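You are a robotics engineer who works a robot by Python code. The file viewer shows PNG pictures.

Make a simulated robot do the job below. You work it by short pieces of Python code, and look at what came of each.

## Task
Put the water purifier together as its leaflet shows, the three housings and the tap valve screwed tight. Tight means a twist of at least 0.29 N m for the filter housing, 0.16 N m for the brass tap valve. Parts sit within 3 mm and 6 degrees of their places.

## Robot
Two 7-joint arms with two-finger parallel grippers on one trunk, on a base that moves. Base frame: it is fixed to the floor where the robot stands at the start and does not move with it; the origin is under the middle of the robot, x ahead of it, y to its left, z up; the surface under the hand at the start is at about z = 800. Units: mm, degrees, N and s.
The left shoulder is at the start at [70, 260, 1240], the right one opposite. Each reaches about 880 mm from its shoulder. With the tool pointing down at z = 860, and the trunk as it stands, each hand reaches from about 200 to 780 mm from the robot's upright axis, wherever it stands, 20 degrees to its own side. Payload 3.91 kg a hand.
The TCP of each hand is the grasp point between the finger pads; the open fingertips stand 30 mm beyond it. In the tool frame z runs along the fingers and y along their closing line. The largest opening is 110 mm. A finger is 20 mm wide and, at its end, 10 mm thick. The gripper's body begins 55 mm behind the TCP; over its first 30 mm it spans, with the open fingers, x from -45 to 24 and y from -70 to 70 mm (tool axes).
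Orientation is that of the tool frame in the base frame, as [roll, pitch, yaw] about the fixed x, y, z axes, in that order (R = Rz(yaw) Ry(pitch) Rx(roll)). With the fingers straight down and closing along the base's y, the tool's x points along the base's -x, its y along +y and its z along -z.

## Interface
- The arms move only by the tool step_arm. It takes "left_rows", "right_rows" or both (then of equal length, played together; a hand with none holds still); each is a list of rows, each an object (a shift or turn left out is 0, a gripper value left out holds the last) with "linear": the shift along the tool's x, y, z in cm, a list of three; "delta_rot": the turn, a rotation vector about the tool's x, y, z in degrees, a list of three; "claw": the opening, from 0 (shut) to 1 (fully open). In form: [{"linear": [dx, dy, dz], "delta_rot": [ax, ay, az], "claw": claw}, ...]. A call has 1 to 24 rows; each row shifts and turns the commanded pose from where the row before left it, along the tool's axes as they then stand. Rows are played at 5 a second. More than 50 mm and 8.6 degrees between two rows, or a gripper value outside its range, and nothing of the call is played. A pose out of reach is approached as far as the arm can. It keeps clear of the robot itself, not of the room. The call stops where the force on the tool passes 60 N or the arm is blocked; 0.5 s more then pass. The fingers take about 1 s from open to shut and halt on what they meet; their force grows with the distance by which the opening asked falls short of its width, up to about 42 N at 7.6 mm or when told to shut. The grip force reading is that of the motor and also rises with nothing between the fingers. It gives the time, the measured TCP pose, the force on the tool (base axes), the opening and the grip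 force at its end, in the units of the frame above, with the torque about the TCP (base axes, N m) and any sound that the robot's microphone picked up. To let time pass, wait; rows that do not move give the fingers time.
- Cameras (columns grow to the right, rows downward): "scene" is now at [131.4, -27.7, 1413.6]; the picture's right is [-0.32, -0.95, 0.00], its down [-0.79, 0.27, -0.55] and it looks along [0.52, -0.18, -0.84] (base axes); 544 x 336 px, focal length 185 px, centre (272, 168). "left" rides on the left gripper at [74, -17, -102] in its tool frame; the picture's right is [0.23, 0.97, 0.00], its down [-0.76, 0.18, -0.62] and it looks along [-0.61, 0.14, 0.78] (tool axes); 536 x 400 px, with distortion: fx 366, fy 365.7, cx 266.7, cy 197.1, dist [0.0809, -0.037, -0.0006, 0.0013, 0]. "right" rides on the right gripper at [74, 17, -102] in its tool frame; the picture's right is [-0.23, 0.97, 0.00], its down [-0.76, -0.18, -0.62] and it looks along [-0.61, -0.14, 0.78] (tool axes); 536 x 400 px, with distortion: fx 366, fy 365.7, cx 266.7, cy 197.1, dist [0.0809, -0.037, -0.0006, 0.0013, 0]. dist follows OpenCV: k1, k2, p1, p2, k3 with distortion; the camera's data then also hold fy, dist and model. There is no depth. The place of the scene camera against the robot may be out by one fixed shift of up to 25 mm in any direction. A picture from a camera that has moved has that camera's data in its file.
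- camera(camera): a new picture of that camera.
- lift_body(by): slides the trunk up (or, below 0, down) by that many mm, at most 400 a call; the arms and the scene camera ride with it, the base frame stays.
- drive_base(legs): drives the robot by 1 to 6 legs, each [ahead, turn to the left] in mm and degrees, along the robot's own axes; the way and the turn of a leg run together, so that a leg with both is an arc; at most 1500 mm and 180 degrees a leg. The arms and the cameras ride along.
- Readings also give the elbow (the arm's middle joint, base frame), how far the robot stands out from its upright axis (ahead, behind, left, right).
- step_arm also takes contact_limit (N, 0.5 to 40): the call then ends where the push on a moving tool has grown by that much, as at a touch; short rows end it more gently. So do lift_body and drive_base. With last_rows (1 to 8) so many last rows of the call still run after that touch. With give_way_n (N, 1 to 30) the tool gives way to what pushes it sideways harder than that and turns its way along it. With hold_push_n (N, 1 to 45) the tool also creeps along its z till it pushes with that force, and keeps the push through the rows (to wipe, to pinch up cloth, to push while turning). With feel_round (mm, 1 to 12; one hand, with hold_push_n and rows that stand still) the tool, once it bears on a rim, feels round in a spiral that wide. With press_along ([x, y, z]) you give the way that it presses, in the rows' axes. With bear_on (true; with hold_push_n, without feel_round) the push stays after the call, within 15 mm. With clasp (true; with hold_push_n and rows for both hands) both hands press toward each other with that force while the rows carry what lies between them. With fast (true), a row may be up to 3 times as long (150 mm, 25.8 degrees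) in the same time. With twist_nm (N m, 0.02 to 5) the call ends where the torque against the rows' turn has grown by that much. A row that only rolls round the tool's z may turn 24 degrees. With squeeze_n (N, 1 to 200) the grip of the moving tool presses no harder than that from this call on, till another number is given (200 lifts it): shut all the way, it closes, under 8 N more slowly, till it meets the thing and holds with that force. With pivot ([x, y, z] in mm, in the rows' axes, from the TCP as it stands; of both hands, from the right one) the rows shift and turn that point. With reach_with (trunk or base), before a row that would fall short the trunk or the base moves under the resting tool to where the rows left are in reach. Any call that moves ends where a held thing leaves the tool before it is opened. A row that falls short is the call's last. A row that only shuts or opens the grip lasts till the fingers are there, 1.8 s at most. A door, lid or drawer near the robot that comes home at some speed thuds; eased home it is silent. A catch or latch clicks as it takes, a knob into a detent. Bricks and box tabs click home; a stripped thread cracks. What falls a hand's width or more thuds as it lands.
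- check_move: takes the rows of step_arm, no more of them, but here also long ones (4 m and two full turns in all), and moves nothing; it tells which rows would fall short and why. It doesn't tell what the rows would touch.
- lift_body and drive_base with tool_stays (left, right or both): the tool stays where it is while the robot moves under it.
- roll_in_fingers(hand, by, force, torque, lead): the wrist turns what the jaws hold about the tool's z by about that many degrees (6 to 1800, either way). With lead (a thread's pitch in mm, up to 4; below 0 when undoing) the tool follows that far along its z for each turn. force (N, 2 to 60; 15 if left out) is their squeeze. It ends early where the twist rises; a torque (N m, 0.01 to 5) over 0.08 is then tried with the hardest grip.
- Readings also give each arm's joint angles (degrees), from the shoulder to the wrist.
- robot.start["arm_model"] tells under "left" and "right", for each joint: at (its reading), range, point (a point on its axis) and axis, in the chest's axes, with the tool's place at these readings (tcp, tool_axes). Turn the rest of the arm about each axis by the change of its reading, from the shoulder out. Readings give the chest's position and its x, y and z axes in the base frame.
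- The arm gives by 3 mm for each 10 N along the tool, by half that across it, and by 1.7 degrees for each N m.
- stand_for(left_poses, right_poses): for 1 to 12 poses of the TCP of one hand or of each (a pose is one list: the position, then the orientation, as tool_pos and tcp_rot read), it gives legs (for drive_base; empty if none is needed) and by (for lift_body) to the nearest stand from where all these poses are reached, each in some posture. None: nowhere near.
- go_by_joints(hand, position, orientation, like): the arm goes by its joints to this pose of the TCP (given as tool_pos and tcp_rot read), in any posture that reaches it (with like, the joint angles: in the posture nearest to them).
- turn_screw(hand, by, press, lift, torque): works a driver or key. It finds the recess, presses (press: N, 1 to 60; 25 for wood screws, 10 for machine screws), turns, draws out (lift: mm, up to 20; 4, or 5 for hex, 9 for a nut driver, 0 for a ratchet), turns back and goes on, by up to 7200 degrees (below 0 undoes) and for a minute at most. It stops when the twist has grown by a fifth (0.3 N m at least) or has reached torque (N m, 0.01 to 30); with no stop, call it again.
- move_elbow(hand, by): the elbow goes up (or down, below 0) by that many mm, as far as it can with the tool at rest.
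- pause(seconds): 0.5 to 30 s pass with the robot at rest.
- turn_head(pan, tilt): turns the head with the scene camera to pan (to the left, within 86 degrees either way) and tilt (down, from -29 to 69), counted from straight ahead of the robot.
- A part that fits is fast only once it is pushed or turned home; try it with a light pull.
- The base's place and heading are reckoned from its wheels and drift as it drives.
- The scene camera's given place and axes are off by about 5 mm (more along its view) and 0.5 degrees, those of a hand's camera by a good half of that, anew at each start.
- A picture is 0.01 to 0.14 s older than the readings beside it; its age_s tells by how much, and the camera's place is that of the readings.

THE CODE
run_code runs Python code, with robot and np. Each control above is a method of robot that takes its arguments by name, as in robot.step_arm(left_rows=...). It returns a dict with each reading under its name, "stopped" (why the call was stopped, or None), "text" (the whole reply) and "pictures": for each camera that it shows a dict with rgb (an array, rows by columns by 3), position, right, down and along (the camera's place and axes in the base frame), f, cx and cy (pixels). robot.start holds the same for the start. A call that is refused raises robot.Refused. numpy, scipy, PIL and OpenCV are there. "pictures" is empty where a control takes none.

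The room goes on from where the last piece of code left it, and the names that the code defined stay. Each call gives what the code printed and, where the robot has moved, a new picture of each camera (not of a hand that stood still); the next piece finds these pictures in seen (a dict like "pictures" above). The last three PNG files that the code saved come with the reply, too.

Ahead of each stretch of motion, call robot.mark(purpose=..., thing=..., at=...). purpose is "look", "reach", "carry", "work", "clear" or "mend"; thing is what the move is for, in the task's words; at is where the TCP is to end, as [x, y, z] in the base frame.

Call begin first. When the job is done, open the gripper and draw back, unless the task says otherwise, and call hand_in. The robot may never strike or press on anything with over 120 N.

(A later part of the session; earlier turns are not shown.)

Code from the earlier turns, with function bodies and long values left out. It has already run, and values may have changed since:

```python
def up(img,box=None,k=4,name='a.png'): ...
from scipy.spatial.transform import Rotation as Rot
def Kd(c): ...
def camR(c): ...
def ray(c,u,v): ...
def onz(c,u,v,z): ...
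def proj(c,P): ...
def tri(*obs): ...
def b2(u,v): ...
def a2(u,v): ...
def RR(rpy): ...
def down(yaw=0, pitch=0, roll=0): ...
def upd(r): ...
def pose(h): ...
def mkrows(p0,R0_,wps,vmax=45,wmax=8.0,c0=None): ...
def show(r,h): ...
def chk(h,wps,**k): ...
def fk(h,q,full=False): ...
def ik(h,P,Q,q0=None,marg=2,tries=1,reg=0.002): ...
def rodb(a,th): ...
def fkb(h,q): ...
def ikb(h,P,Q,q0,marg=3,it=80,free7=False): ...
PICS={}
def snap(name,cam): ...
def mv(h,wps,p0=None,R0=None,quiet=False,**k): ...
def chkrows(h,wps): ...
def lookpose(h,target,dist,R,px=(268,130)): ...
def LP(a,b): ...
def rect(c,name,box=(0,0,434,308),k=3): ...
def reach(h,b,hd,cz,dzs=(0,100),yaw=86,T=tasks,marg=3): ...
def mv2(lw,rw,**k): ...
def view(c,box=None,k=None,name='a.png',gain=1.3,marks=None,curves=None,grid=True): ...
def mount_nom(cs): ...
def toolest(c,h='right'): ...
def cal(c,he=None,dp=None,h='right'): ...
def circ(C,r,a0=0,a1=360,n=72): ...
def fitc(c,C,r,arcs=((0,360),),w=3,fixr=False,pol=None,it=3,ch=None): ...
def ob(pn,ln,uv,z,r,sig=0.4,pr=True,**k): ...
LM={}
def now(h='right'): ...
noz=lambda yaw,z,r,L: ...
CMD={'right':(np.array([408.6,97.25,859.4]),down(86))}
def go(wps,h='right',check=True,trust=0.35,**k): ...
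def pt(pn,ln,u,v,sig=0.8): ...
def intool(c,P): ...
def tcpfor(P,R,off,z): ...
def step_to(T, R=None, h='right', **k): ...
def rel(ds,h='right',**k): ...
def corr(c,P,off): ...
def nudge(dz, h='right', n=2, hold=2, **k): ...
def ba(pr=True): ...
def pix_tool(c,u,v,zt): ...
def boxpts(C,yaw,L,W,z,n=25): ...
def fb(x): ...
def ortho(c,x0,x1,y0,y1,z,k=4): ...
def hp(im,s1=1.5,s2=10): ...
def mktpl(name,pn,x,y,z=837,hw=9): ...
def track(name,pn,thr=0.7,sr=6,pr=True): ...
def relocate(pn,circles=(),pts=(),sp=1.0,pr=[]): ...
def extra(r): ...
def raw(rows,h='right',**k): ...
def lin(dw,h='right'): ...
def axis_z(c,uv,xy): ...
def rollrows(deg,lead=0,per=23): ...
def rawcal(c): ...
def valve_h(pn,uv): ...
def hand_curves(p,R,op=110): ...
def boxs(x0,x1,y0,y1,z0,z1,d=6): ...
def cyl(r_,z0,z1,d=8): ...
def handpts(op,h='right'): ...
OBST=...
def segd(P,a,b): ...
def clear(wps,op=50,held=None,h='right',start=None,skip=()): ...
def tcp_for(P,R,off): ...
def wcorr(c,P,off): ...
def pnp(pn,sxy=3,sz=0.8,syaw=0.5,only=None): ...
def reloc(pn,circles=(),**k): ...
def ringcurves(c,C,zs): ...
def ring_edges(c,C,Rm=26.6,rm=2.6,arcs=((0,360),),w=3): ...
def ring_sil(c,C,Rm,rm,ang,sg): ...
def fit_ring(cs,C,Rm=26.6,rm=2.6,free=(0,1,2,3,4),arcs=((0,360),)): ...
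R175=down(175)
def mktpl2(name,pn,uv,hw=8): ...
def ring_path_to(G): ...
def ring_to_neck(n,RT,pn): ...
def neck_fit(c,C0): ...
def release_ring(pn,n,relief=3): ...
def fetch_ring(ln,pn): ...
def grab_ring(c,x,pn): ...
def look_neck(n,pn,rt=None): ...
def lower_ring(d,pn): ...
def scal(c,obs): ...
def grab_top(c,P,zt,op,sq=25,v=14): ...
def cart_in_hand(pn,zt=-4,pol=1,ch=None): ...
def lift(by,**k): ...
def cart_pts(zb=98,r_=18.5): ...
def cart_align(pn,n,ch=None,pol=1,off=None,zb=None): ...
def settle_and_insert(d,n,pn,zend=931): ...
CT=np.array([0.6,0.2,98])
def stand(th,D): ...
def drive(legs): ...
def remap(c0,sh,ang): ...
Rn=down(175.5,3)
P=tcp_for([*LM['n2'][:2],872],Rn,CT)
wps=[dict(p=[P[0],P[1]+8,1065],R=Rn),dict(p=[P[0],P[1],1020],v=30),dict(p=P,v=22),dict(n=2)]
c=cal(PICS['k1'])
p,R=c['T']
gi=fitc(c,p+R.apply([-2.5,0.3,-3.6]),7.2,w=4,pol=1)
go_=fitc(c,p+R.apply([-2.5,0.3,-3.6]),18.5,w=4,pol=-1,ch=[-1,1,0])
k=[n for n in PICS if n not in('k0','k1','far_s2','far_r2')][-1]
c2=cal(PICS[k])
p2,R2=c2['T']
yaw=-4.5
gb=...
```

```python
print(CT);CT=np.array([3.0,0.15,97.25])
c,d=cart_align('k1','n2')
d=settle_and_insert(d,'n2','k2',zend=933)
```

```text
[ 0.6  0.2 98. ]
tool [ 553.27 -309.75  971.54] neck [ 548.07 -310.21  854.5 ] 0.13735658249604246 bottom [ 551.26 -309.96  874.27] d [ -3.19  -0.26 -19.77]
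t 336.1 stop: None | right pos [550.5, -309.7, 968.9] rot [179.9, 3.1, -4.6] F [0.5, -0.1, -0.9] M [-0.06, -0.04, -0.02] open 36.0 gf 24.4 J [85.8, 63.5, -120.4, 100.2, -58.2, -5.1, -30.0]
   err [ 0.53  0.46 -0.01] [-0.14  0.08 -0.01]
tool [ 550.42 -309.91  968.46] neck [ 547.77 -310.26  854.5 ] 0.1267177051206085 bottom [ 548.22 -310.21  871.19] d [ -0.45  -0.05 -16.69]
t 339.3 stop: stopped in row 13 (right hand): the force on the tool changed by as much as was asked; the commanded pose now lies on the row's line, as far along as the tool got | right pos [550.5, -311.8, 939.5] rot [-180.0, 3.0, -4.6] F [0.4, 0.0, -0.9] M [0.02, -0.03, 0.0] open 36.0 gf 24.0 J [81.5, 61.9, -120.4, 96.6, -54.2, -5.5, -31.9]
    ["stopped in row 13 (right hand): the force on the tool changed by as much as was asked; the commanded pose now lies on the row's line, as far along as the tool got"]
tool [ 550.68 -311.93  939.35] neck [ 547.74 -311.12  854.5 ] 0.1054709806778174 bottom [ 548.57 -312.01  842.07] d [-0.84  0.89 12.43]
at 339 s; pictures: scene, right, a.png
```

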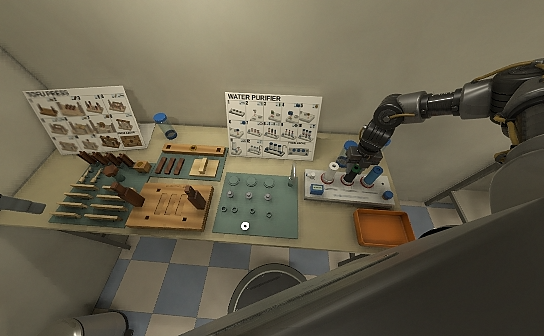

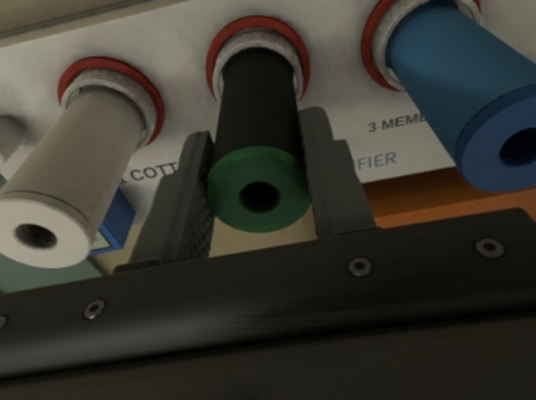

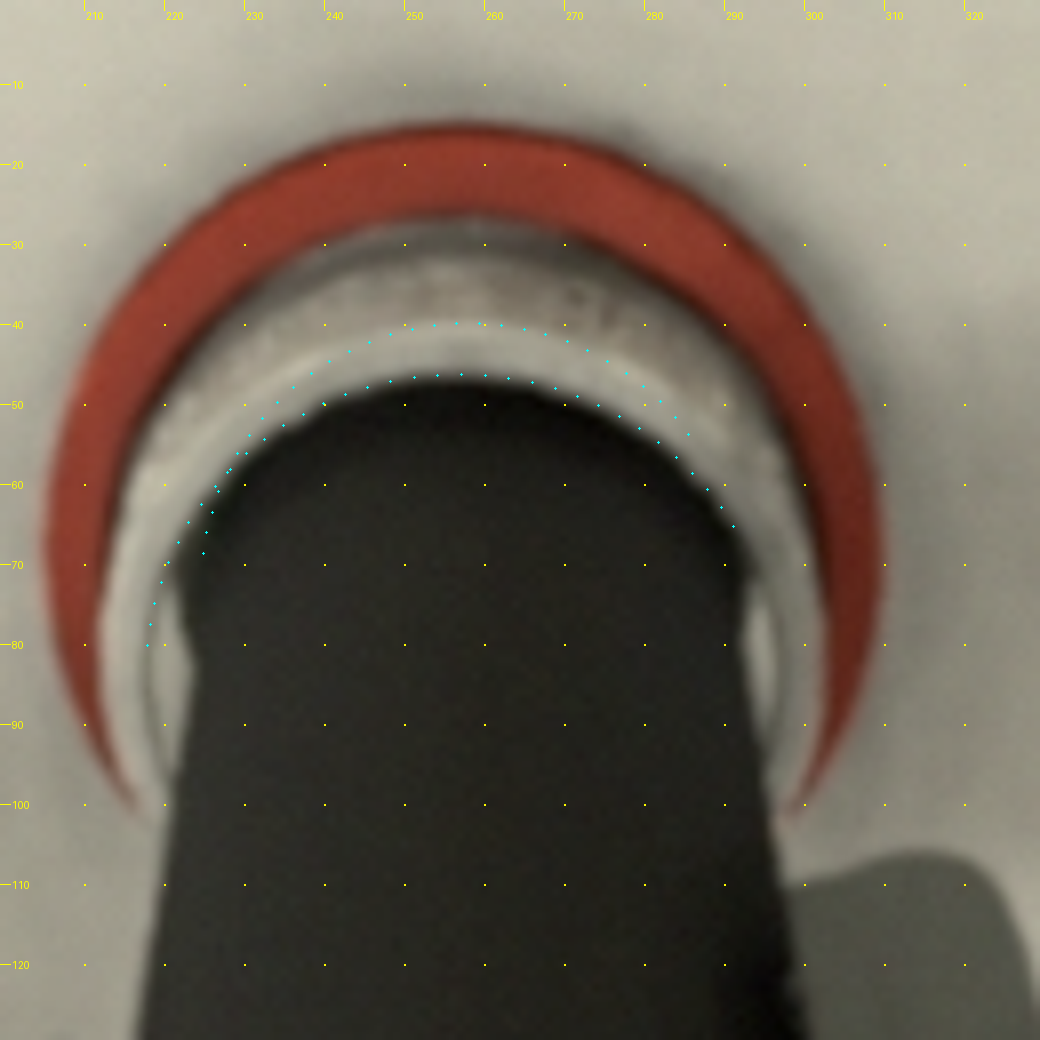

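```python
T={'cap1':[*LM['cap1'][:2],860],'cap2':[*LM['cap2'][:2],860],'cap3':[*LM['cap3'][:2],860],'n1':[*LM['n1'][:2],985],'n2':[*LM['n2'][:2],985],'n3':[*LM['n3'][:2],985],'ov':[500,-60,1030]}
for cz in (1400,1360,1330,1300,1270):
  for yaw in (175,150):
    names,e,q=reach('right',[0.5,-5],20.3,cz,dzs=(0,50),yaw=yaw,T=T)
    print(cz,yaw,{n:round(float(x),1) for n,x in zip(names,e) if x>0.5})
print({k:LM[k] for k in ['cap1','cap2','cap3','n1','n2','n3']})
```

```text
1400 175 {}
1400 150 {}
1360 175 {}
1360 150 {}
1330 175 {}
1330 150 {}
1300 175 {}
1300 150 {}
1270 175 {'n3+50': 7.8}
1270 150 {'n3+50': 7.9}
{'cap1': array([481.15, 203.87, 835.08]), 'cap2': array([475.88, 121.34, 836.16]), 'cap3': array([471.01,  39.32, 836.64]), 'n1': array([ 555.2 , -224.58,  854.5 ]), 'n2': array([ 547.96, -310.19,  854.5 ]), 'n3': array([ 540.68, -395.8 ,  854.5 ])}
at 339 s; pictures: none, as the robot has not moved
```

```python
for nm in ['cap3','cap2','cap1']:
  for yaw in (175,150):
    P=np.r_[LM[nm][:2],858]
    print(nm,yaw);chkrows('right',[dict(p=[550,-311,1000],n=1),dict(p=[510,-60,1065],n=1,R=down(yaw)),dict(p=P+[0,0,100],n=1),dict(p=P,n=1)])
```

```text
cap3 175
4 every row is in reach
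cap3 150
4 every row is in reach
cap2 175
4 every row is in reach
cap2 150
4 every row is in reach
cap1 175
4 every row is in reach
cap1 150
4 every row is in reach
at 339 s; pictures: scene
```

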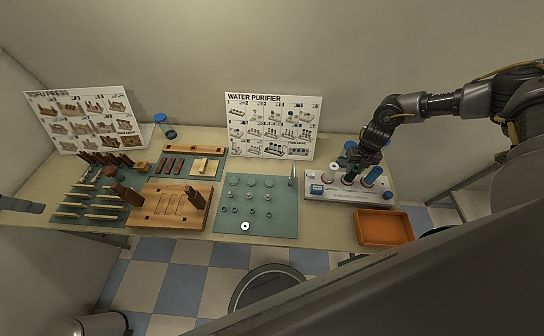

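```python
robot.mark(purpose='work',thing='black cartridge',at=[550.5,-311.5,938])
r=nudge(-3.5);print(r.get('right_mean force'))
c=cal(snap('k3','right'));p,R=c['T'];gi=fitc(c,p+R.apply([-2.5,0.3,-3.6]),7.2,w=4,pol=1);print(intool(c,gi['C']),gi['C'],gi['r'])
```

```text
t 340.1 stop: None | right pos [549.6, -310.7, 940.1] rot [179.6, 2.9, -4.6] F [1.9, -2.2, 9.5] M [-0.11, 0.0, 0.02] open 36.0 gf 24.4 J [81.4, 61.7, -120.4, 96.6, -54.4, -5.9, -31.6]
[1.46, -2.08, 8.27]
[-3.06  0.35 -3.57] [ 546.94 -310.84  942.7 ] 7.169089839382848
at 340 s; pictures: scene
```

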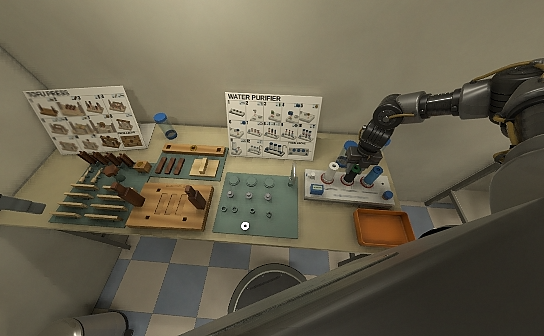

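```python
OBST['black']=[((548,-310.5,840),(548,-310.5,928),19)]
p,R=CMD['right']
robot.mark(purpose='clear',thing='black cartridge',at=[550,-311,990])
r=go([dict(p=p+[0,0,3],n=1,c=50),dict(n=1),dict(p=p+[0,0,52],v=26)],squeeze_n=20)
c=cal(snap('k4','right'))
tops={}
for n in ('n1','n2','n3'):
    f=fitc(c,[*LM[n][:2],942.5],7.2,w=6,pol=1);tops[n]=f['C'];print(n,f['C'],f['r'],f['rms'])
P=np.r_[LM['cap3'][:2],900]
Rc=down(165)
wps=[dict(p=[540,-240,1035],R=down(175)),dict(p=[510,-110,1065],c=30),dict(p=[485,0,1062],R=Rc),dict(p=[P[0],P[1]+3,1010]),dict(p=[P[0],P[1],950]),dict(p=P,v=25),dict(n=2)]
if clear(wps,50,skip=('black',))>8:
    robot.mark(purpose='reach',thing='grey cap',at=list(P))
    r=go(wps)
    c=cal(snap('c1','right'));view(c,(160,40,380,240),gain=1.6)
```

```text
t 341.4 stop: None | right pos [547.9, -310.9, 989.5] rot [-179.8, 2.7, -4.7] F [0.4, 0.0, -1.4] M [-0.01, 0.01, -0.01] open 50.0 gf 0.0 J [87.7, 65.8, -118.1, 102.9, -61.9, -4.9, -29.5]
   err [-3.19  0.01  2.23] [ 0.22 -0.24 -0.03]
n1 [ 554.79 -225.74  942.5 ] 6.905013523655245 0.1284089992828591
n2 [ 547.19 -311.01  942.5 ] 7.071802809286283 0.26050531792990195
n3 [ 539.92 -395.6   942.5 ] 7.110314992051425 0.12997701003467066
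clear {'spout': (18, [471.0, 39.0, 900.0]), 'white': (35, [546.0, -285.0, 1006.0])}
t 345.1 stop: None | right pos [470.3, 40.1, 899.1] rot [-180.0, 0.1, -14.9] F [-0.6, 0.3, -1.1] M [-0.02, -0.01, 0.01] open 30.3 gf 0.1 J [76.1, 13.4, -117.3, 91.4, -59.6, -14.2, 22.7]
   err [-1.08  0.46 -1.25] [0.05 0.06 0.09]
at 345 s; pictures: scene, right, a.png
```

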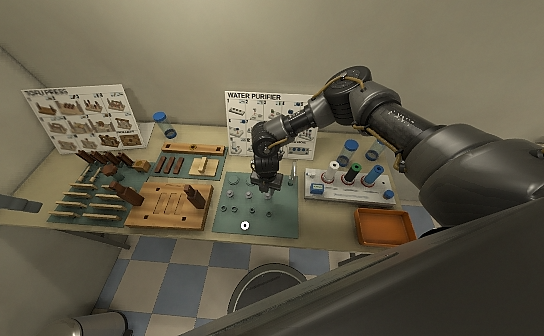

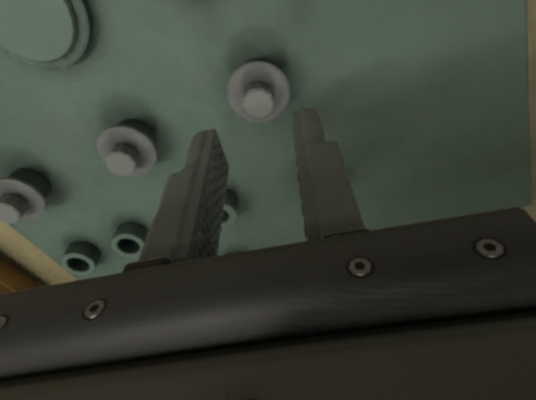

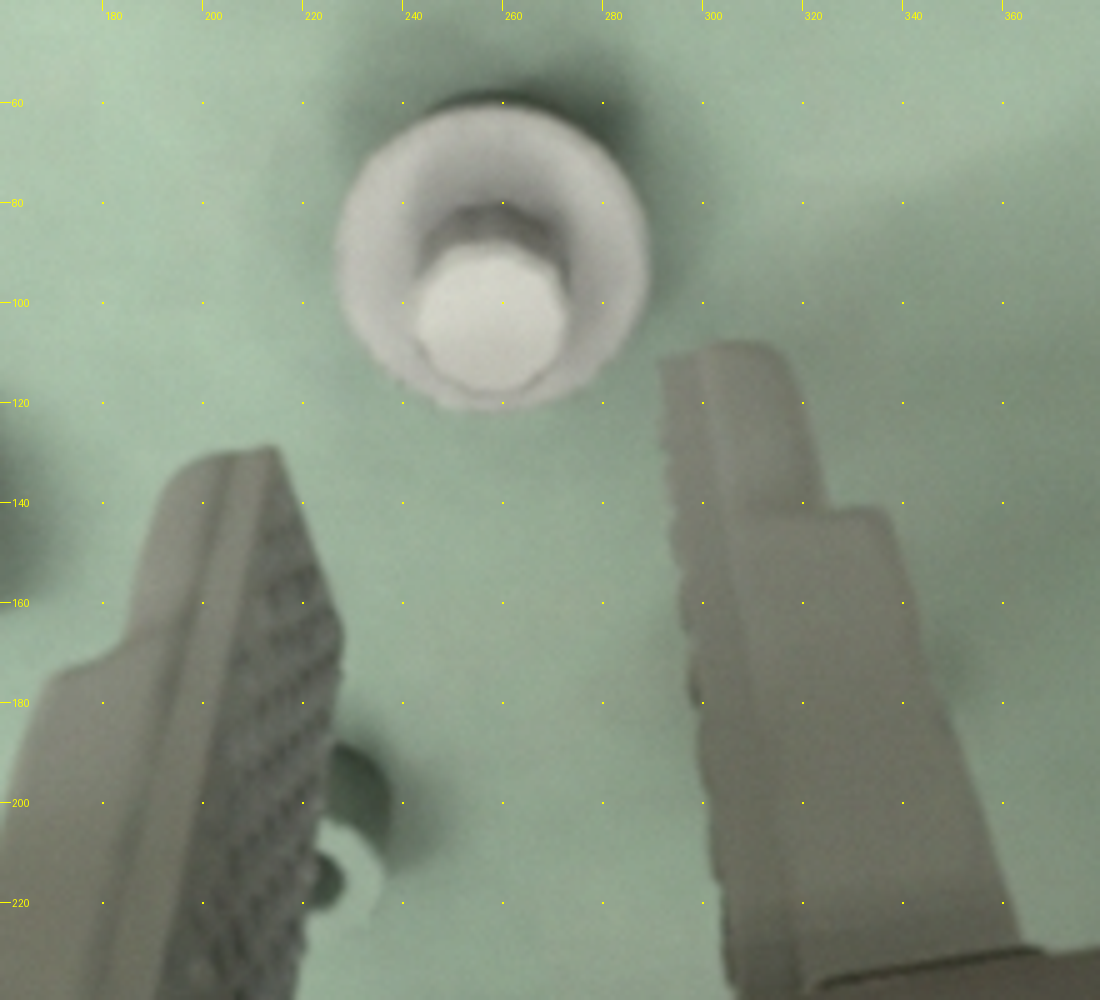

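```python
def cap_fit(c,C0,zt=836.3):
    f=fitc(c,[*C0[:2],zt],7,w=5,pol=-1)
    return f
f=cap_fit(c,onz(c,257.6,102.5,836.3));print(f['C'],f['r'],f['rms'],intool(c,f['C']))
for z in (823,825,827):
    g=fitc(c,[*f['C'][:2],z],15,w=4,pol=-1,ch=[1,-1.5,.5],arcs=((60,280),));print(z,g['C'],g['r'],g['rms'])
    g2=fitc(c,[*f['C'][:2],z],7,w=3,pol=1,arcs=((-65,35),),fixr=True);print('  base',g2['C'],g2['rms'])
g=fitc(c,[*f['C'][:2],825],15,w=4,pol=-1,ch=[1,-1.5,.5],arcs=((60,280),))
f2=cap_fit(c,LM['cap2']);print('cap2',f2['C'],f2['r'])
f1=cap_fit(c,LM['cap1']);print('cap1',f1['C'],f1['r'])
view(c,(0,40,310,240),curves=[f['pts'],g['pts'],f2['pts'],f1['pts']],gain=1.6)
```

```text
[472.4   38.97 836.3 ] 7.291191126473061 0.3561850137679784 [ 2.67  0.18 62.45]
823 [471.77  39.39 823.  ] 16.153520230165217 0.24984663074990324
  base [471.72  39.69 823.  ] 0.1459252317751877
825 [472.51  38.94 825.  ] 15.999464777395342 0.24757715100219857
  base [472.35  39.27 825.  ] 0.11239113776731786
827 [473.21  38.51 827.  ] 15.809919305363753 0.22784058073967137
  base [473.01  38.9  827.  ] 0.14727753482681902
cap2 [476.69 120.43 836.3 ] 7.690500447268395
cap1 [481.45 201.65 836.3 ] 7.716896345097528
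at 345 s; pictures: a.png
```

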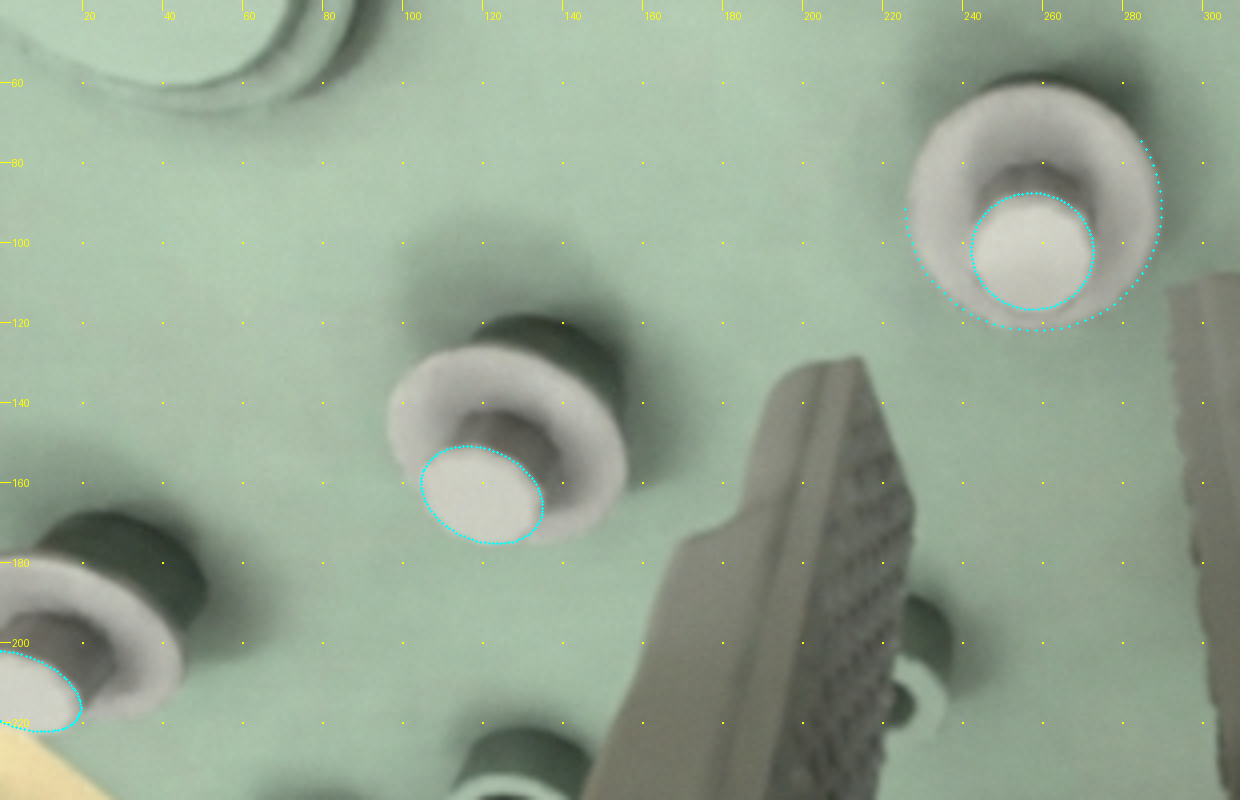

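```python
LM['cap2']=f2['C'];LM['cap1']=f1['C']+[0.3,1,0]
robot.mark(purpose='reach',thing='grey cap',at=[f['C'][0],f['C'][1],859])
r=grab_top(c,f['C'],22.5,26,sq=25)
c=cal(snap('c2','right'));p,R=c['T']
f=fitc(c,p+R.apply([0,0,22.5]),7.3,w=5,pol=-1);print(intool(c,f['C']),f['r'],f['C'])
view(c,(180,70,340,220),curves=[f['pts']],gain=1.6)
```

```text
move [  2.44  -1.02 -39.95]
t 347.5 stop: None | right pos [472.5, 39.2, 858.5] rot [179.9, 0.0, -15.1] F [-0.3, 1.0, 0.1] M [0.04, 0.01, 0.01] open 14.8 gf 24.4 J [70.8, 11.8, -119.2, 83.1, -55.0, -14.9, 16.9]
   err [-1.13  0.09 -1.  ] [-0.16 -0.02 -0.01]
[-0.19  0.16 22.5 ] 7.456211658078022 [471.73  38.39 836.11]
at 347 s; pictures: scene, right, a.png
```

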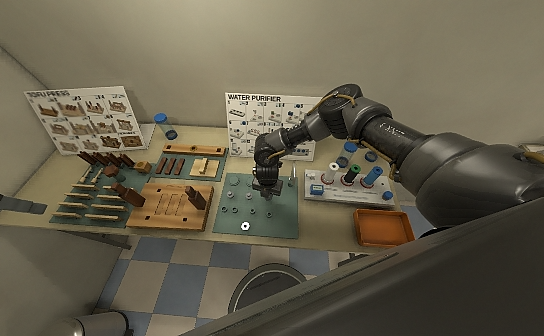

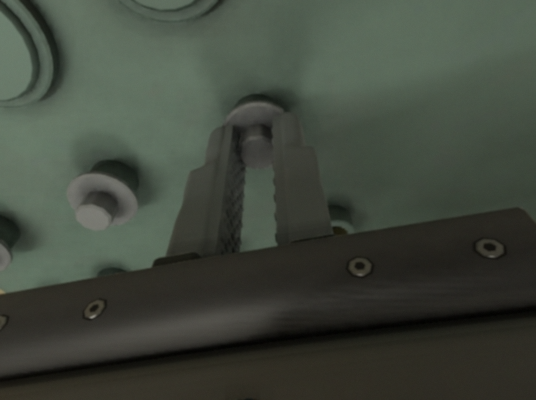

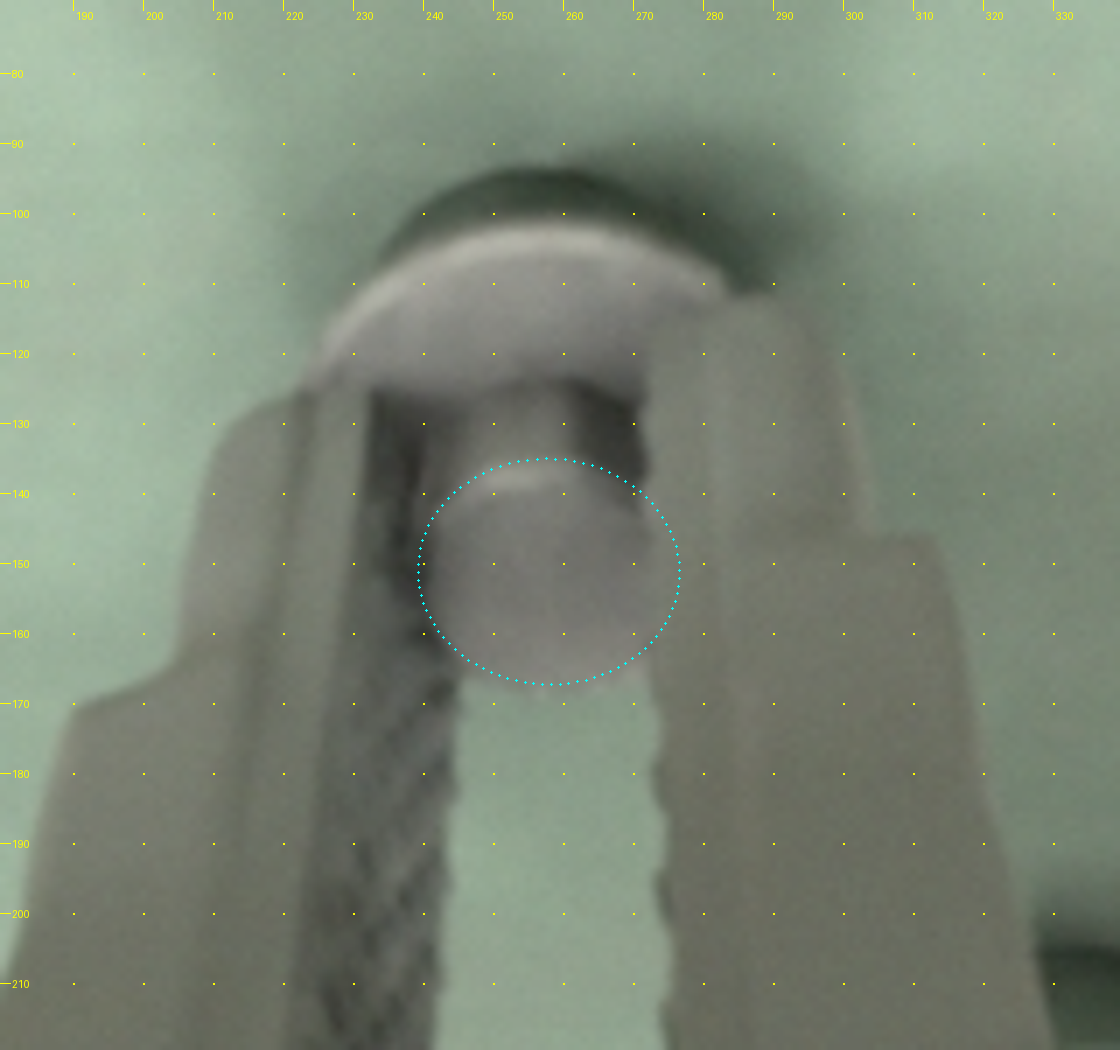

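```python
CAPO=np.array([-0.2,0.15,54])
def cap_pts(): return np.concatenate([cyl(16,33,38),cyl(7,38,54)])
def cap_carry(n,zh=1012):
    p,R=CMD['right'];P=np.r_[tops[n][:2]-R175.apply(CAPO)[:2],zh]
    wps=[dict(p=p+[0,0,28],v=14),dict(p=[p[0]+2,p[1],960]),dict(p=[p[0]+8,max(p[1]-60,30),1045]),dict(p=[490,-30,1088],R=R175),dict(p=[520,-120,1085]),dict(p=[P[0],P[1]+14,1045]),dict(p=P,v=20),dict(n=2)]
    if clear(wps,15,held=cap_pts(),skip=('white','black','blue'))>8:
        robot.mark(purpose='carry',thing='grey cap',at=list(P))
        return go(wps)
def cap_align(pn,n,z=942.5):
    c=cal(snap(pn,'right'));p,R=c['T'];yaw=np.degrees(np.arctan2(*R.as_matrix()[1::-1,0]))
    g=fitc(c,[*tops[n][:2],z],7.05,w=6,pol=1,arcs=((yaw-100,yaw+100),),fixr=True)
    k=fitc(c,p+R.apply([0,0,37]),15.7,w=4,arcs=((yaw-55,yaw+45),),fixr=True)
    B=p+R.apply(CAPO);d=g['C']-B
    print('tool',p,'bore',g['C'],g['rms'],'disc',intool(c,k['C']),k['rms'],'d',d)
    view(c,(190,20,330,180),curves=[g['pts'],k['pts']],gain=1.5);return c,d
R175=down(175)
r=cap_carry('n1')
c,d=cap_align('c3','n1')
```

```text
clear {'spout': (17, [473.0, 38.0, 874.0])}
t 351.2 stop: None | right pos [557.3, -224.6, 1010.0] rot [179.8, 0.0, -5.1] F [-0.1, -0.2, 0.2] M [0.01, 0.02, 0.01] open 14.8 gf 24.3 J [92.0, 54.3, -121.4, 107.4, -61.2, -7.5, -13.8]
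   err [ 1.5   0.51 -2.43] [-0.24  0.04 -0.04]
tool [ 556.51 -225.1  1009.57] bore [ 556.4  -224.88  942.5 ] 0.12302074635352592 disc [-0.62 -0.21 37.  ] 0.11029565589521076 d [  0.14   0.58 -13.08]
at 351 s; pictures: scene, right, a.png
```

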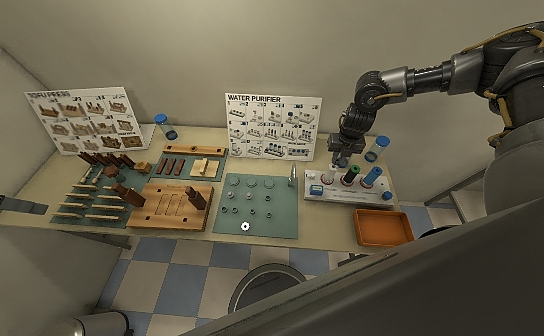

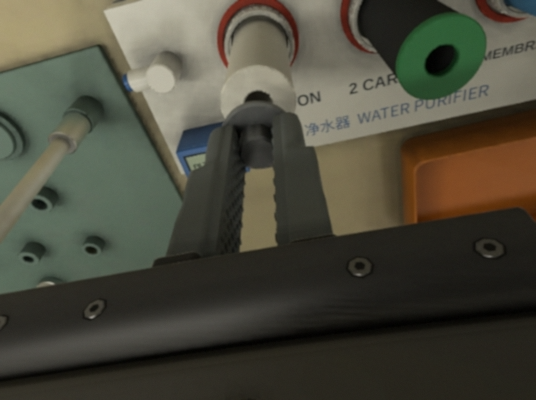

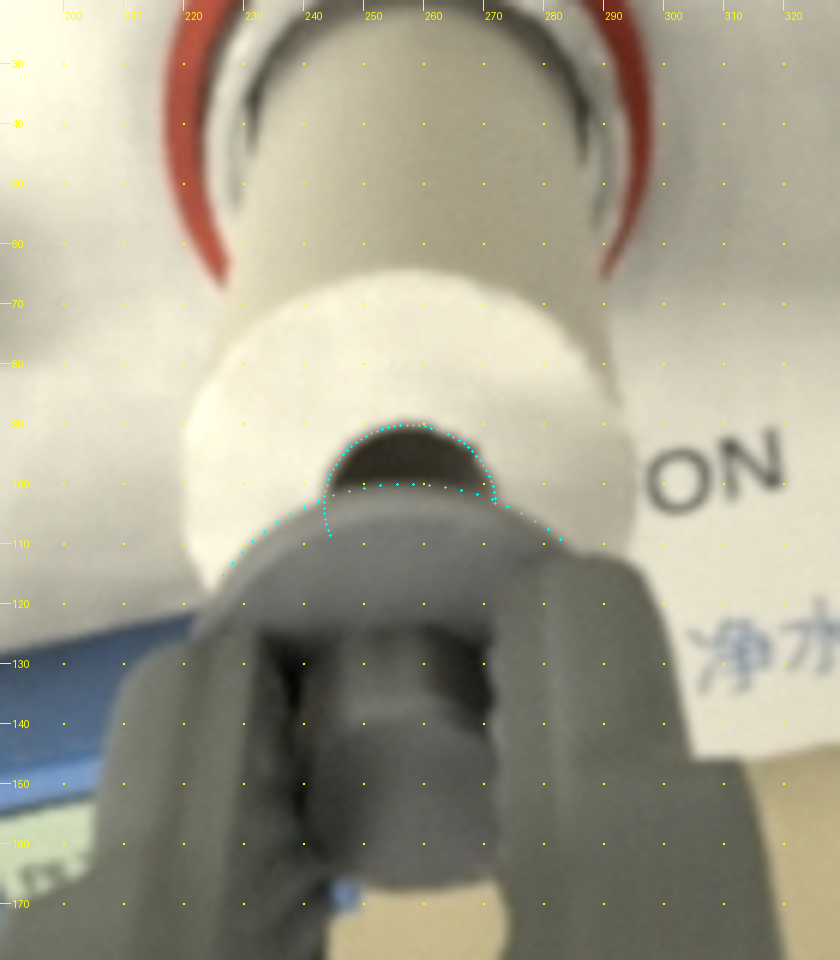

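```python
def cap_insert(d,pn,n,zend=972):
    p,R=CMD['right'];robot.mark(purpose='work',thing='grey cap',at=[p[0],p[1],979])
    pm=now()[0];q=pm+[d[0],d[1],0];q=(q+p+[d[0],d[1],0])/2 if np.linalg.norm((pm-p)[:2])<0.6 else q
    r=go([dict(p=[q[0],q[1],1003],n=2),dict(p=[q[0],q[1],zend],v=3)],contact_limit=6,trust=0)
    c=cal(snap(pn,'right'));view(c,(190,20,330,180),gain=1.5);return r
print(CMD['right'][0])
g=fitc(c,[556.4,-224.9,942.5],18.5,w=3,pol=-1,arcs=((-110,110),));print(g['C'],g['r'],g['rms'])
g=fitc(c,LM['n1'],20.75,w=4,pol=1,arcs=((-75,-30),(20,65)),fixr=True);print(g['C'],g['rms'])
r=cap_insert(np.array([0,0.4,0]),'c4','n1')
```

```text
[ 555.53 -225.43 1011.15]
[ 556.94 -224.85  942.5 ] 18.559304824599774 0.2570257823682306
[ 556.18 -224.7   854.5 ] 0.15484697531554498
t 354.3 stop: stopped in row 13 (right hand): the force on the tool changed by as much as was asked; the commanded pose now lies on the row's line, as far along as the tool got | right pos [554.5, -223.2, 979.5] rot [179.8, 0.1, -5.1] F [0.1, 0.4, 1.3] M [0.0, -0.03, 0.02] open 14.8 gf 24.7 J [87.5, 53.0, -121.5, 104.2, -57.9, -9.2, -15.7]
    ["stopped in row 13 (right hand): the force on the tool changed by as much as was asked; the commanded pose now lies on the row's line, as far along as the tool got"]
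at 354 s; pictures: scene, right, a.png
```

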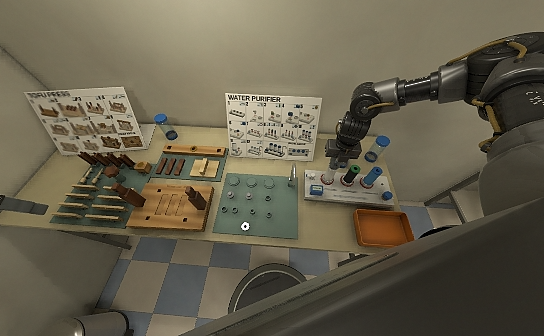

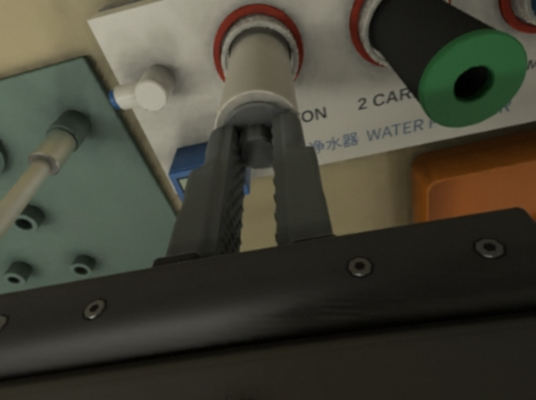

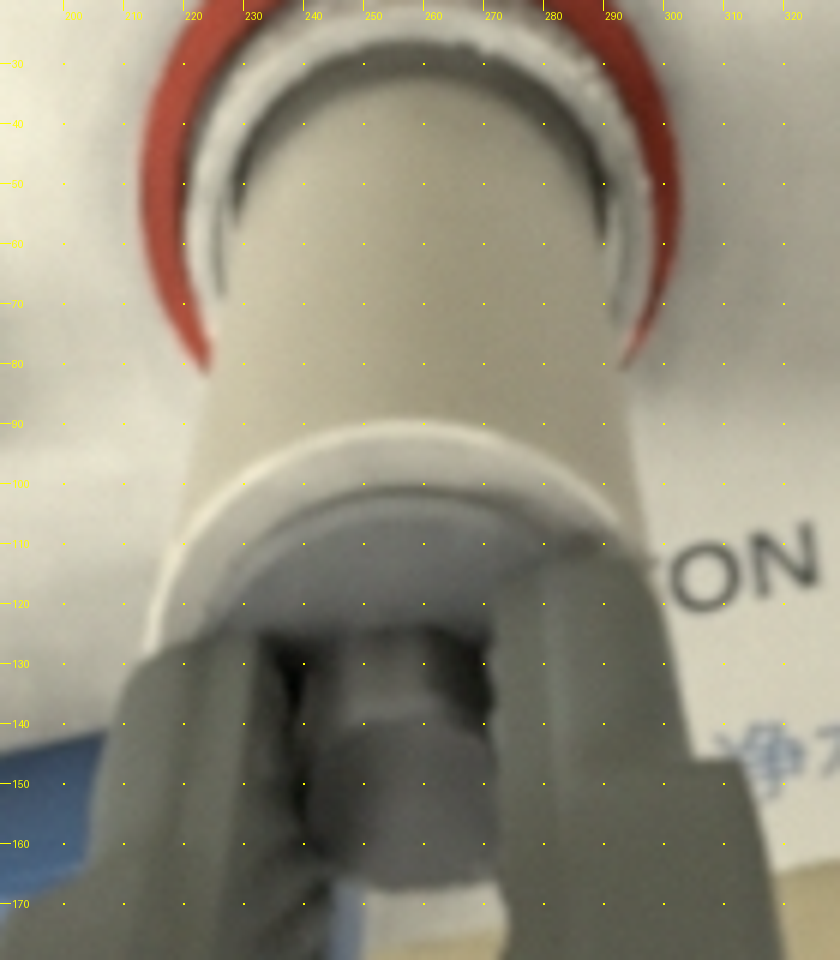

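```python
r=nudge(-4);print(r.get('right_mean force'),r.get('heard'))
c=cal(snap('c5','right'));p,R=c['T']
g=fitc(c,[555.5,-224.5,942.5],18.5,w=4,pol=1,arcs=((-70,55),),fixr=True);print(intool(c,g['C']),g['rms'])
k=fitc(c,p+R.apply([0,0,37]),15.7,w=3,pol=1,arcs=((-60,40),),fixr=True);print(intool(c,k['C']),k['rms'])
view(c,(200,70,320,180),gain=1.5)
```

```text
t 355.1 stop: None | right pos [554.2, -222.8, 979.5] rot [179.7, -0.1, -5.1] F [0.5, -1.9, 11.2] M [-0.09, 0.03, 0.0] open 14.8 gf 24.1 J [87.4, 52.9, -121.4, 103.9, -57.9, -9.3, -15.8]
[0.46, -1.85, 10.42] None
[-0.24  0.03 37.07] 0.19836468644563204
[-0.52 -0.18 37.  ] 0.12445137534985774
at 355 s; pictures: scene, a.png
```

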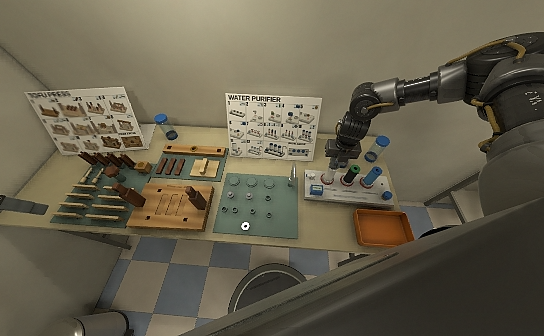

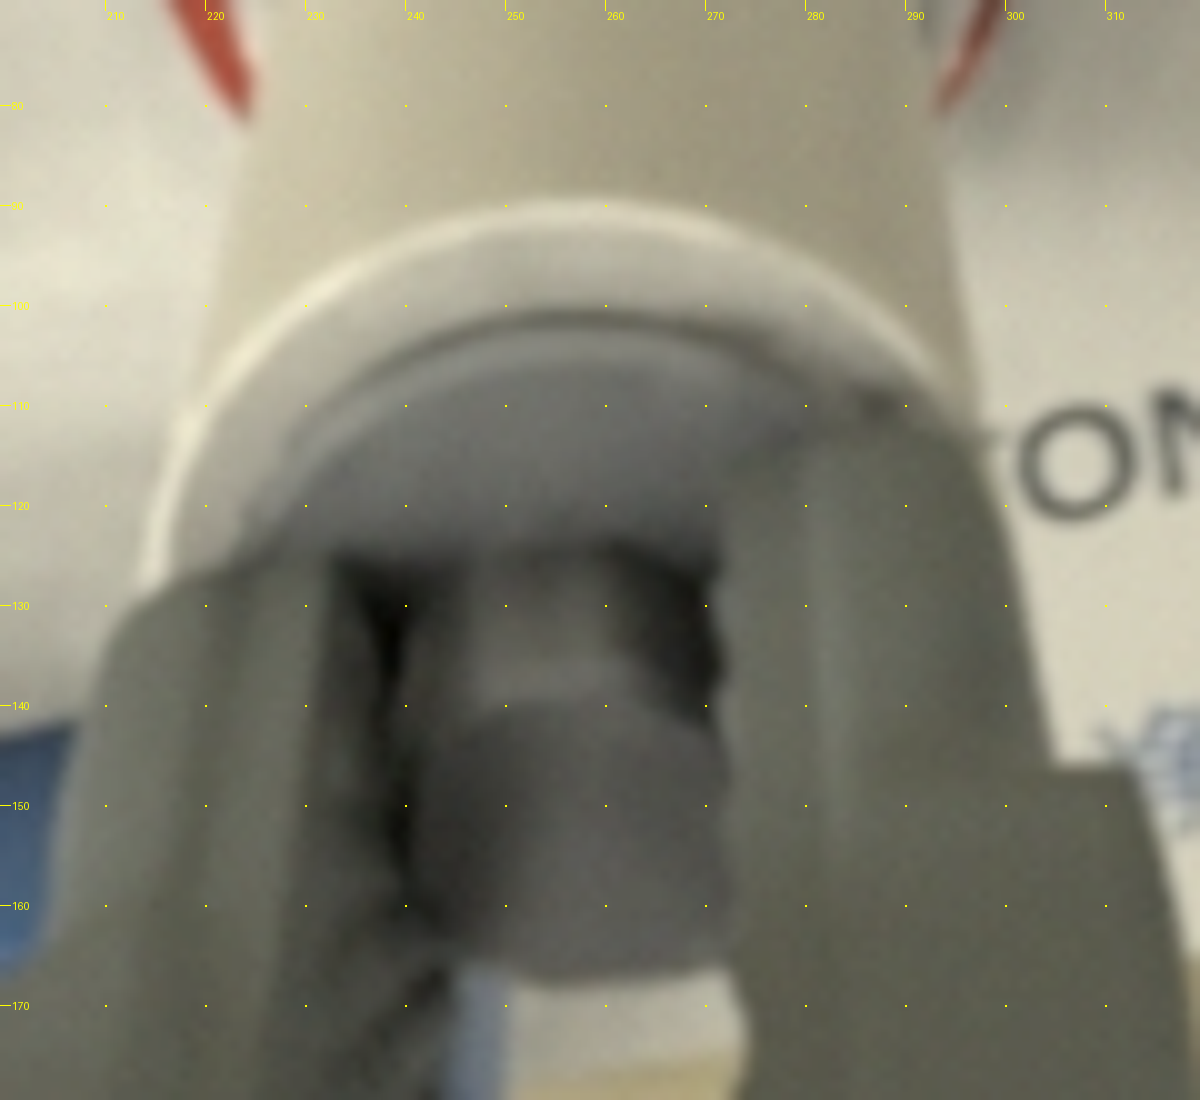

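```python
def cap_next(nm,up):
    p,R=CMD['right'];P=np.r_[LM[nm][:2],895]
    robot.mark(purpose='clear',thing='grey cap',at=[p[0],p[1],1005])
    go([dict(p=p+[0,0,up],n=1,c=28),dict(n=1),dict(p=p+[0,0,up+22],n=1)],trust=0)
    wps=[dict(p=[p[0]-8,p[1]+45,1040]),dict(p=[520,-120,1064]),dict(p=[490,0,1064]),dict(p=[P[0],P[1]-30,1020]),dict(p=[P[0],P[1],945]),dict(p=P,v=25),dict(n=2)]
    if clear(wps,28,skip=('white','black','blue'))>8:
        robot.mark(purpose='reach',thing='grey cap',at=list(P))
        go(wps)
        c=cal(snap(nm+'h','right'));f=cap_fit(c,LM[nm]);f=cap_fit(c,f['C']);print(f['C'],f['r'],f['rms'],intool(c,f['C']))
        view(c,(180,40,340,200),curves=[f['pts']],gain=1.6);return c,f
c,f=cap_next('cap2',3.5)
```

```text
t 356.3 stop: None | right pos [555.9, -225.6, 1000.8] rot [179.7, -0.1, -5.1] F [0.2, 0.4, -0.4] M [0.02, 0.02, 0.03] open 27.7 gf 0.0 J [90.1, 54.2, -120.6, 106.5, -60.8, -8.4, -14.5]
   err [ 0.2  -1.06  0.17] [-0.04 -0.12  0.04]
clear {'spout': (24, [508.0, -70.0, 1064.0])}
t 359.6 stop: None | right pos [476.6, 124.1, 898.1] rot [179.7, 0.0, -5.0] F [0.6, -1.6, -0.1] M [0.01, -0.01, -0.01] open 27.7 gf 0.1 J [75.4, -0.1, -119.2, 73.2, -58.5, -6.0, 10.7]
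   err [0.03 2.86 2.51] [-0.11 -0.03  0.11]
[476.52 121.67 836.3 ] 7.392955278977634 0.3452449613301937 [-0.05  1.25 61.22]
at 360 s; pictures: scene, right, a.png
```

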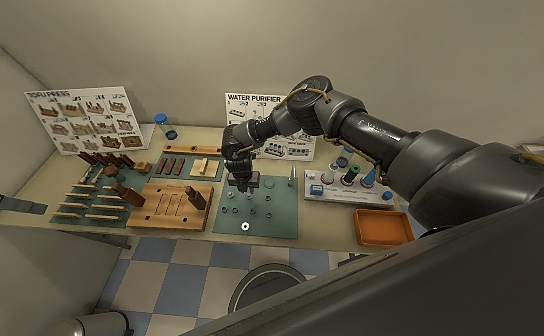

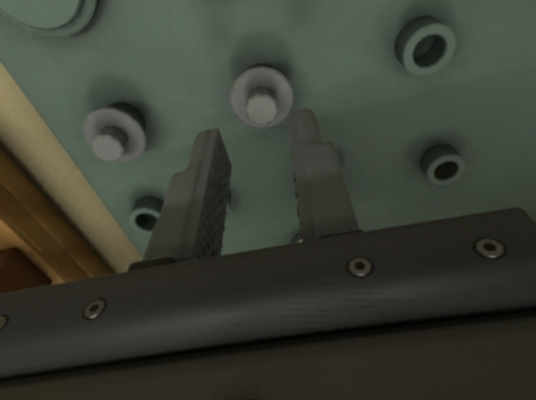

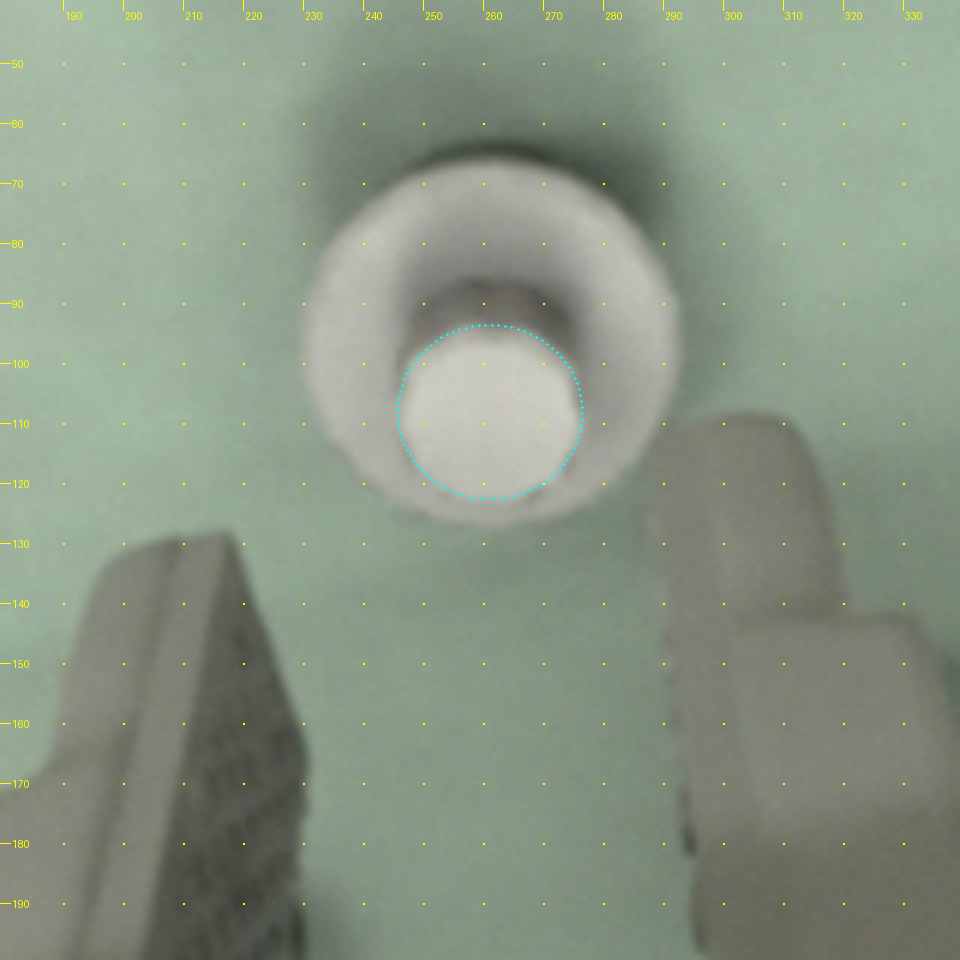

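```python
f1=cap_fit(c,LM['cap1']);print(f1['C'],f1['r']);LM['cap1']=f1['C']
def cap_grab(f,pn,z=859.3):
    P=np.r_[f['C'][:2],z]
    robot.mark(purpose='reach',thing='grey cap',at=list(P))
    r=go([dict(p=P+[0,0,26],n=1),dict(p=P,v=13),dict(n=1),dict(c=0,n=1)],squeeze_n=25,trust=0.35)
    c=cal(snap(pn,'right'));p,R=c['T'];yaw=np.degrees(np.arctan2(*R.as_matrix()[1::-1,0]))
    zt=p[2]-836.2
    k=fitc(c,p+R.apply([0,0,zt+14.5]),15.7,w=4,arcs=((yaw-55,yaw+45),),fixr=True,pol=-1);print('zt',zt,'disc',intool(c,k['C']),k['rms'])
    view(c,(190,70,330,200),curves=[k['pts']],gain=1.6);return c,k
c,k=cap_grab(f,'c6')
```

```text
[480.83 203.18 836.3 ] 7.540855988642123
t 361.8 stop: None | right pos [478.3, 122.6, 859.2] rot [179.9, 0.0, -5.0] F [-0.1, -0.4, -0.2] M [-0.01, -0.01, -0.01] open 14.8 gf 21.9 J [71.1, -1.5, -121.1, 66.3, -55.0, -5.9, 6.5]
   err [ 1.3  -0.23 -0.23] [ 0.22 -0.02  0.08]
zt 22.87078615342557 disc [-1.3  -0.22 37.37] 0.25031027674859146
at 362 s; pictures: scene, right, a.png
```

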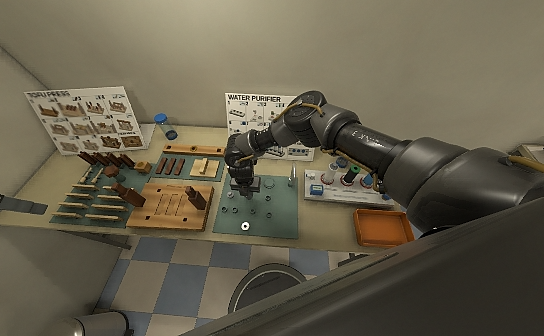

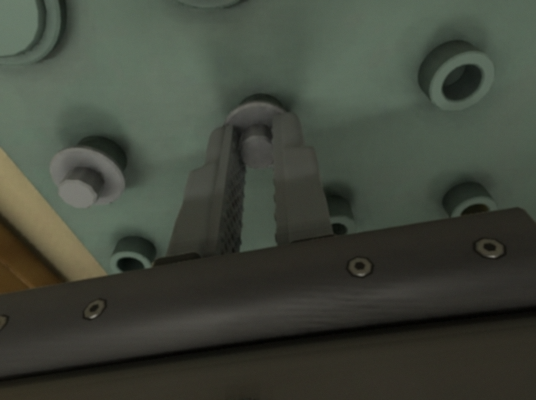

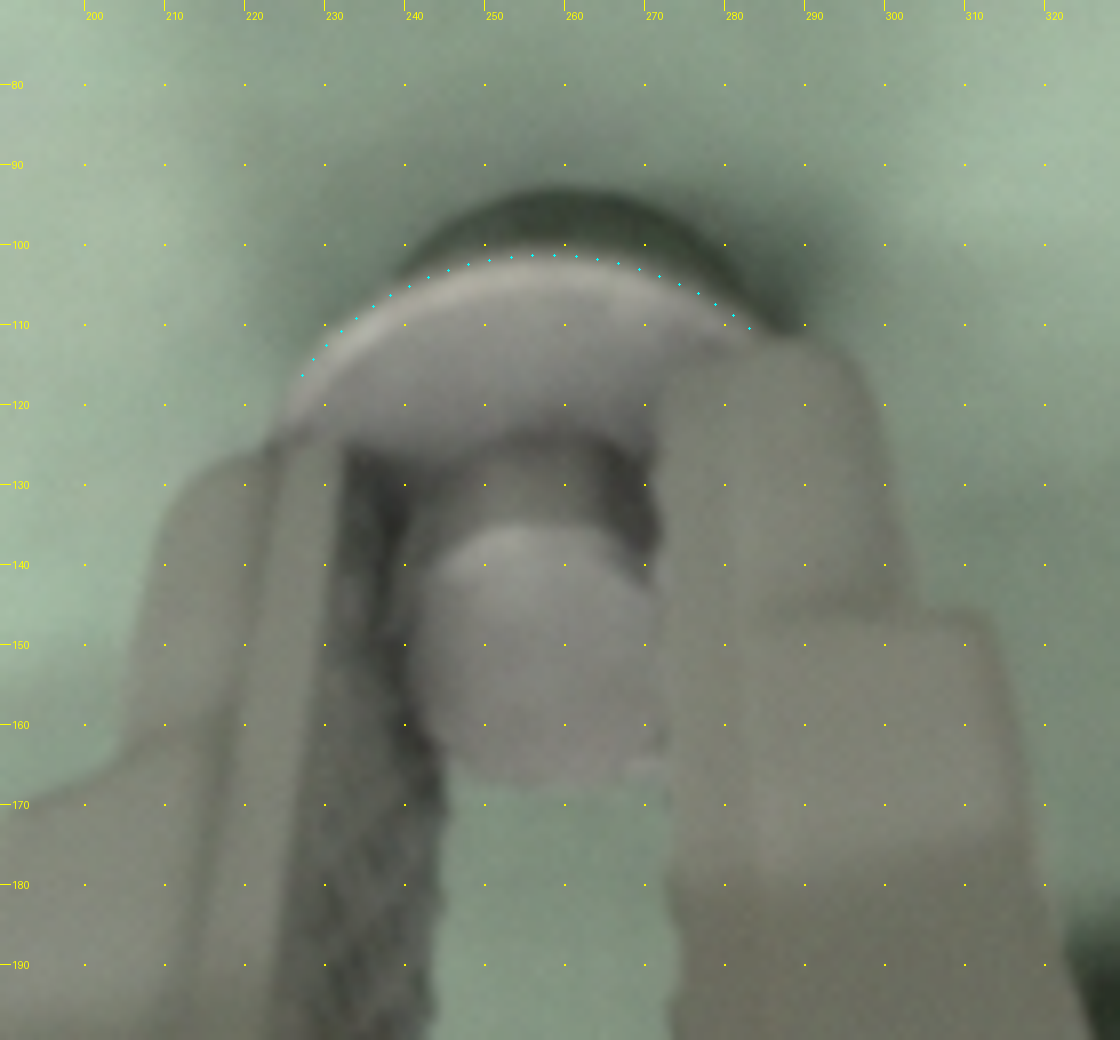

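```python
CAPO=np.array([-0.7,0.0,54])
def cap_carry(n,zh=1012):
    p,R=CMD['right'];P=np.r_[tops[n][:2]-R175.apply(CAPO)[:2]+[0.3,0.2],zh]
    wps=[dict(p=p+[0,0,28],v=14),dict(p=[p[0]+2,p[1]-15,955]),dict(p=[p[0]+8,max(p[1]-80,35),1045]),dict(p=[490,-20,1088],R=R175),dict(p=[520,-120,1085]),dict(p=[P[0],P[1]+45,1055]),dict(p=P+[0,4,26]),dict(p=P,v=16),dict(n=2)]
    if clear(wps,15,held=cap_pts(),skip=('white','black','blue'))>8:
        robot.mark(purpose='carry',thing='grey cap',at=list(P))
        return go(wps)
r=cap_carry('n2')
c,d=cap_align('c7','n2')
```

```text
clear {'spout': (23, [502.0, -60.0, 1087.0])}
t 366.4 stop: None | right pos [549.5, -310.7, 1011.8] rot [-179.8, -0.1, -5.0] F [0.5, -0.8, -0.5] M [-0.01, -0.02, -0.01] open 14.8 gf 22.5 J [92.0, 66.9, -121.5, 106.9, -61.0, -7.5, -26.9]
   err [ 1.34 -0.08 -0.66] [ 0.2  -0.16  0.03]
tool [ 549.52 -310.95 1011.34] bore [ 549.28 -310.72  942.5 ] 0.1349979298797908 disc [-0.53  0.14 37.  ] 0.13193004299927408 d [  0.31  -0.03 -14.84]
at 366 s; pictures: scene, right, a.png
```

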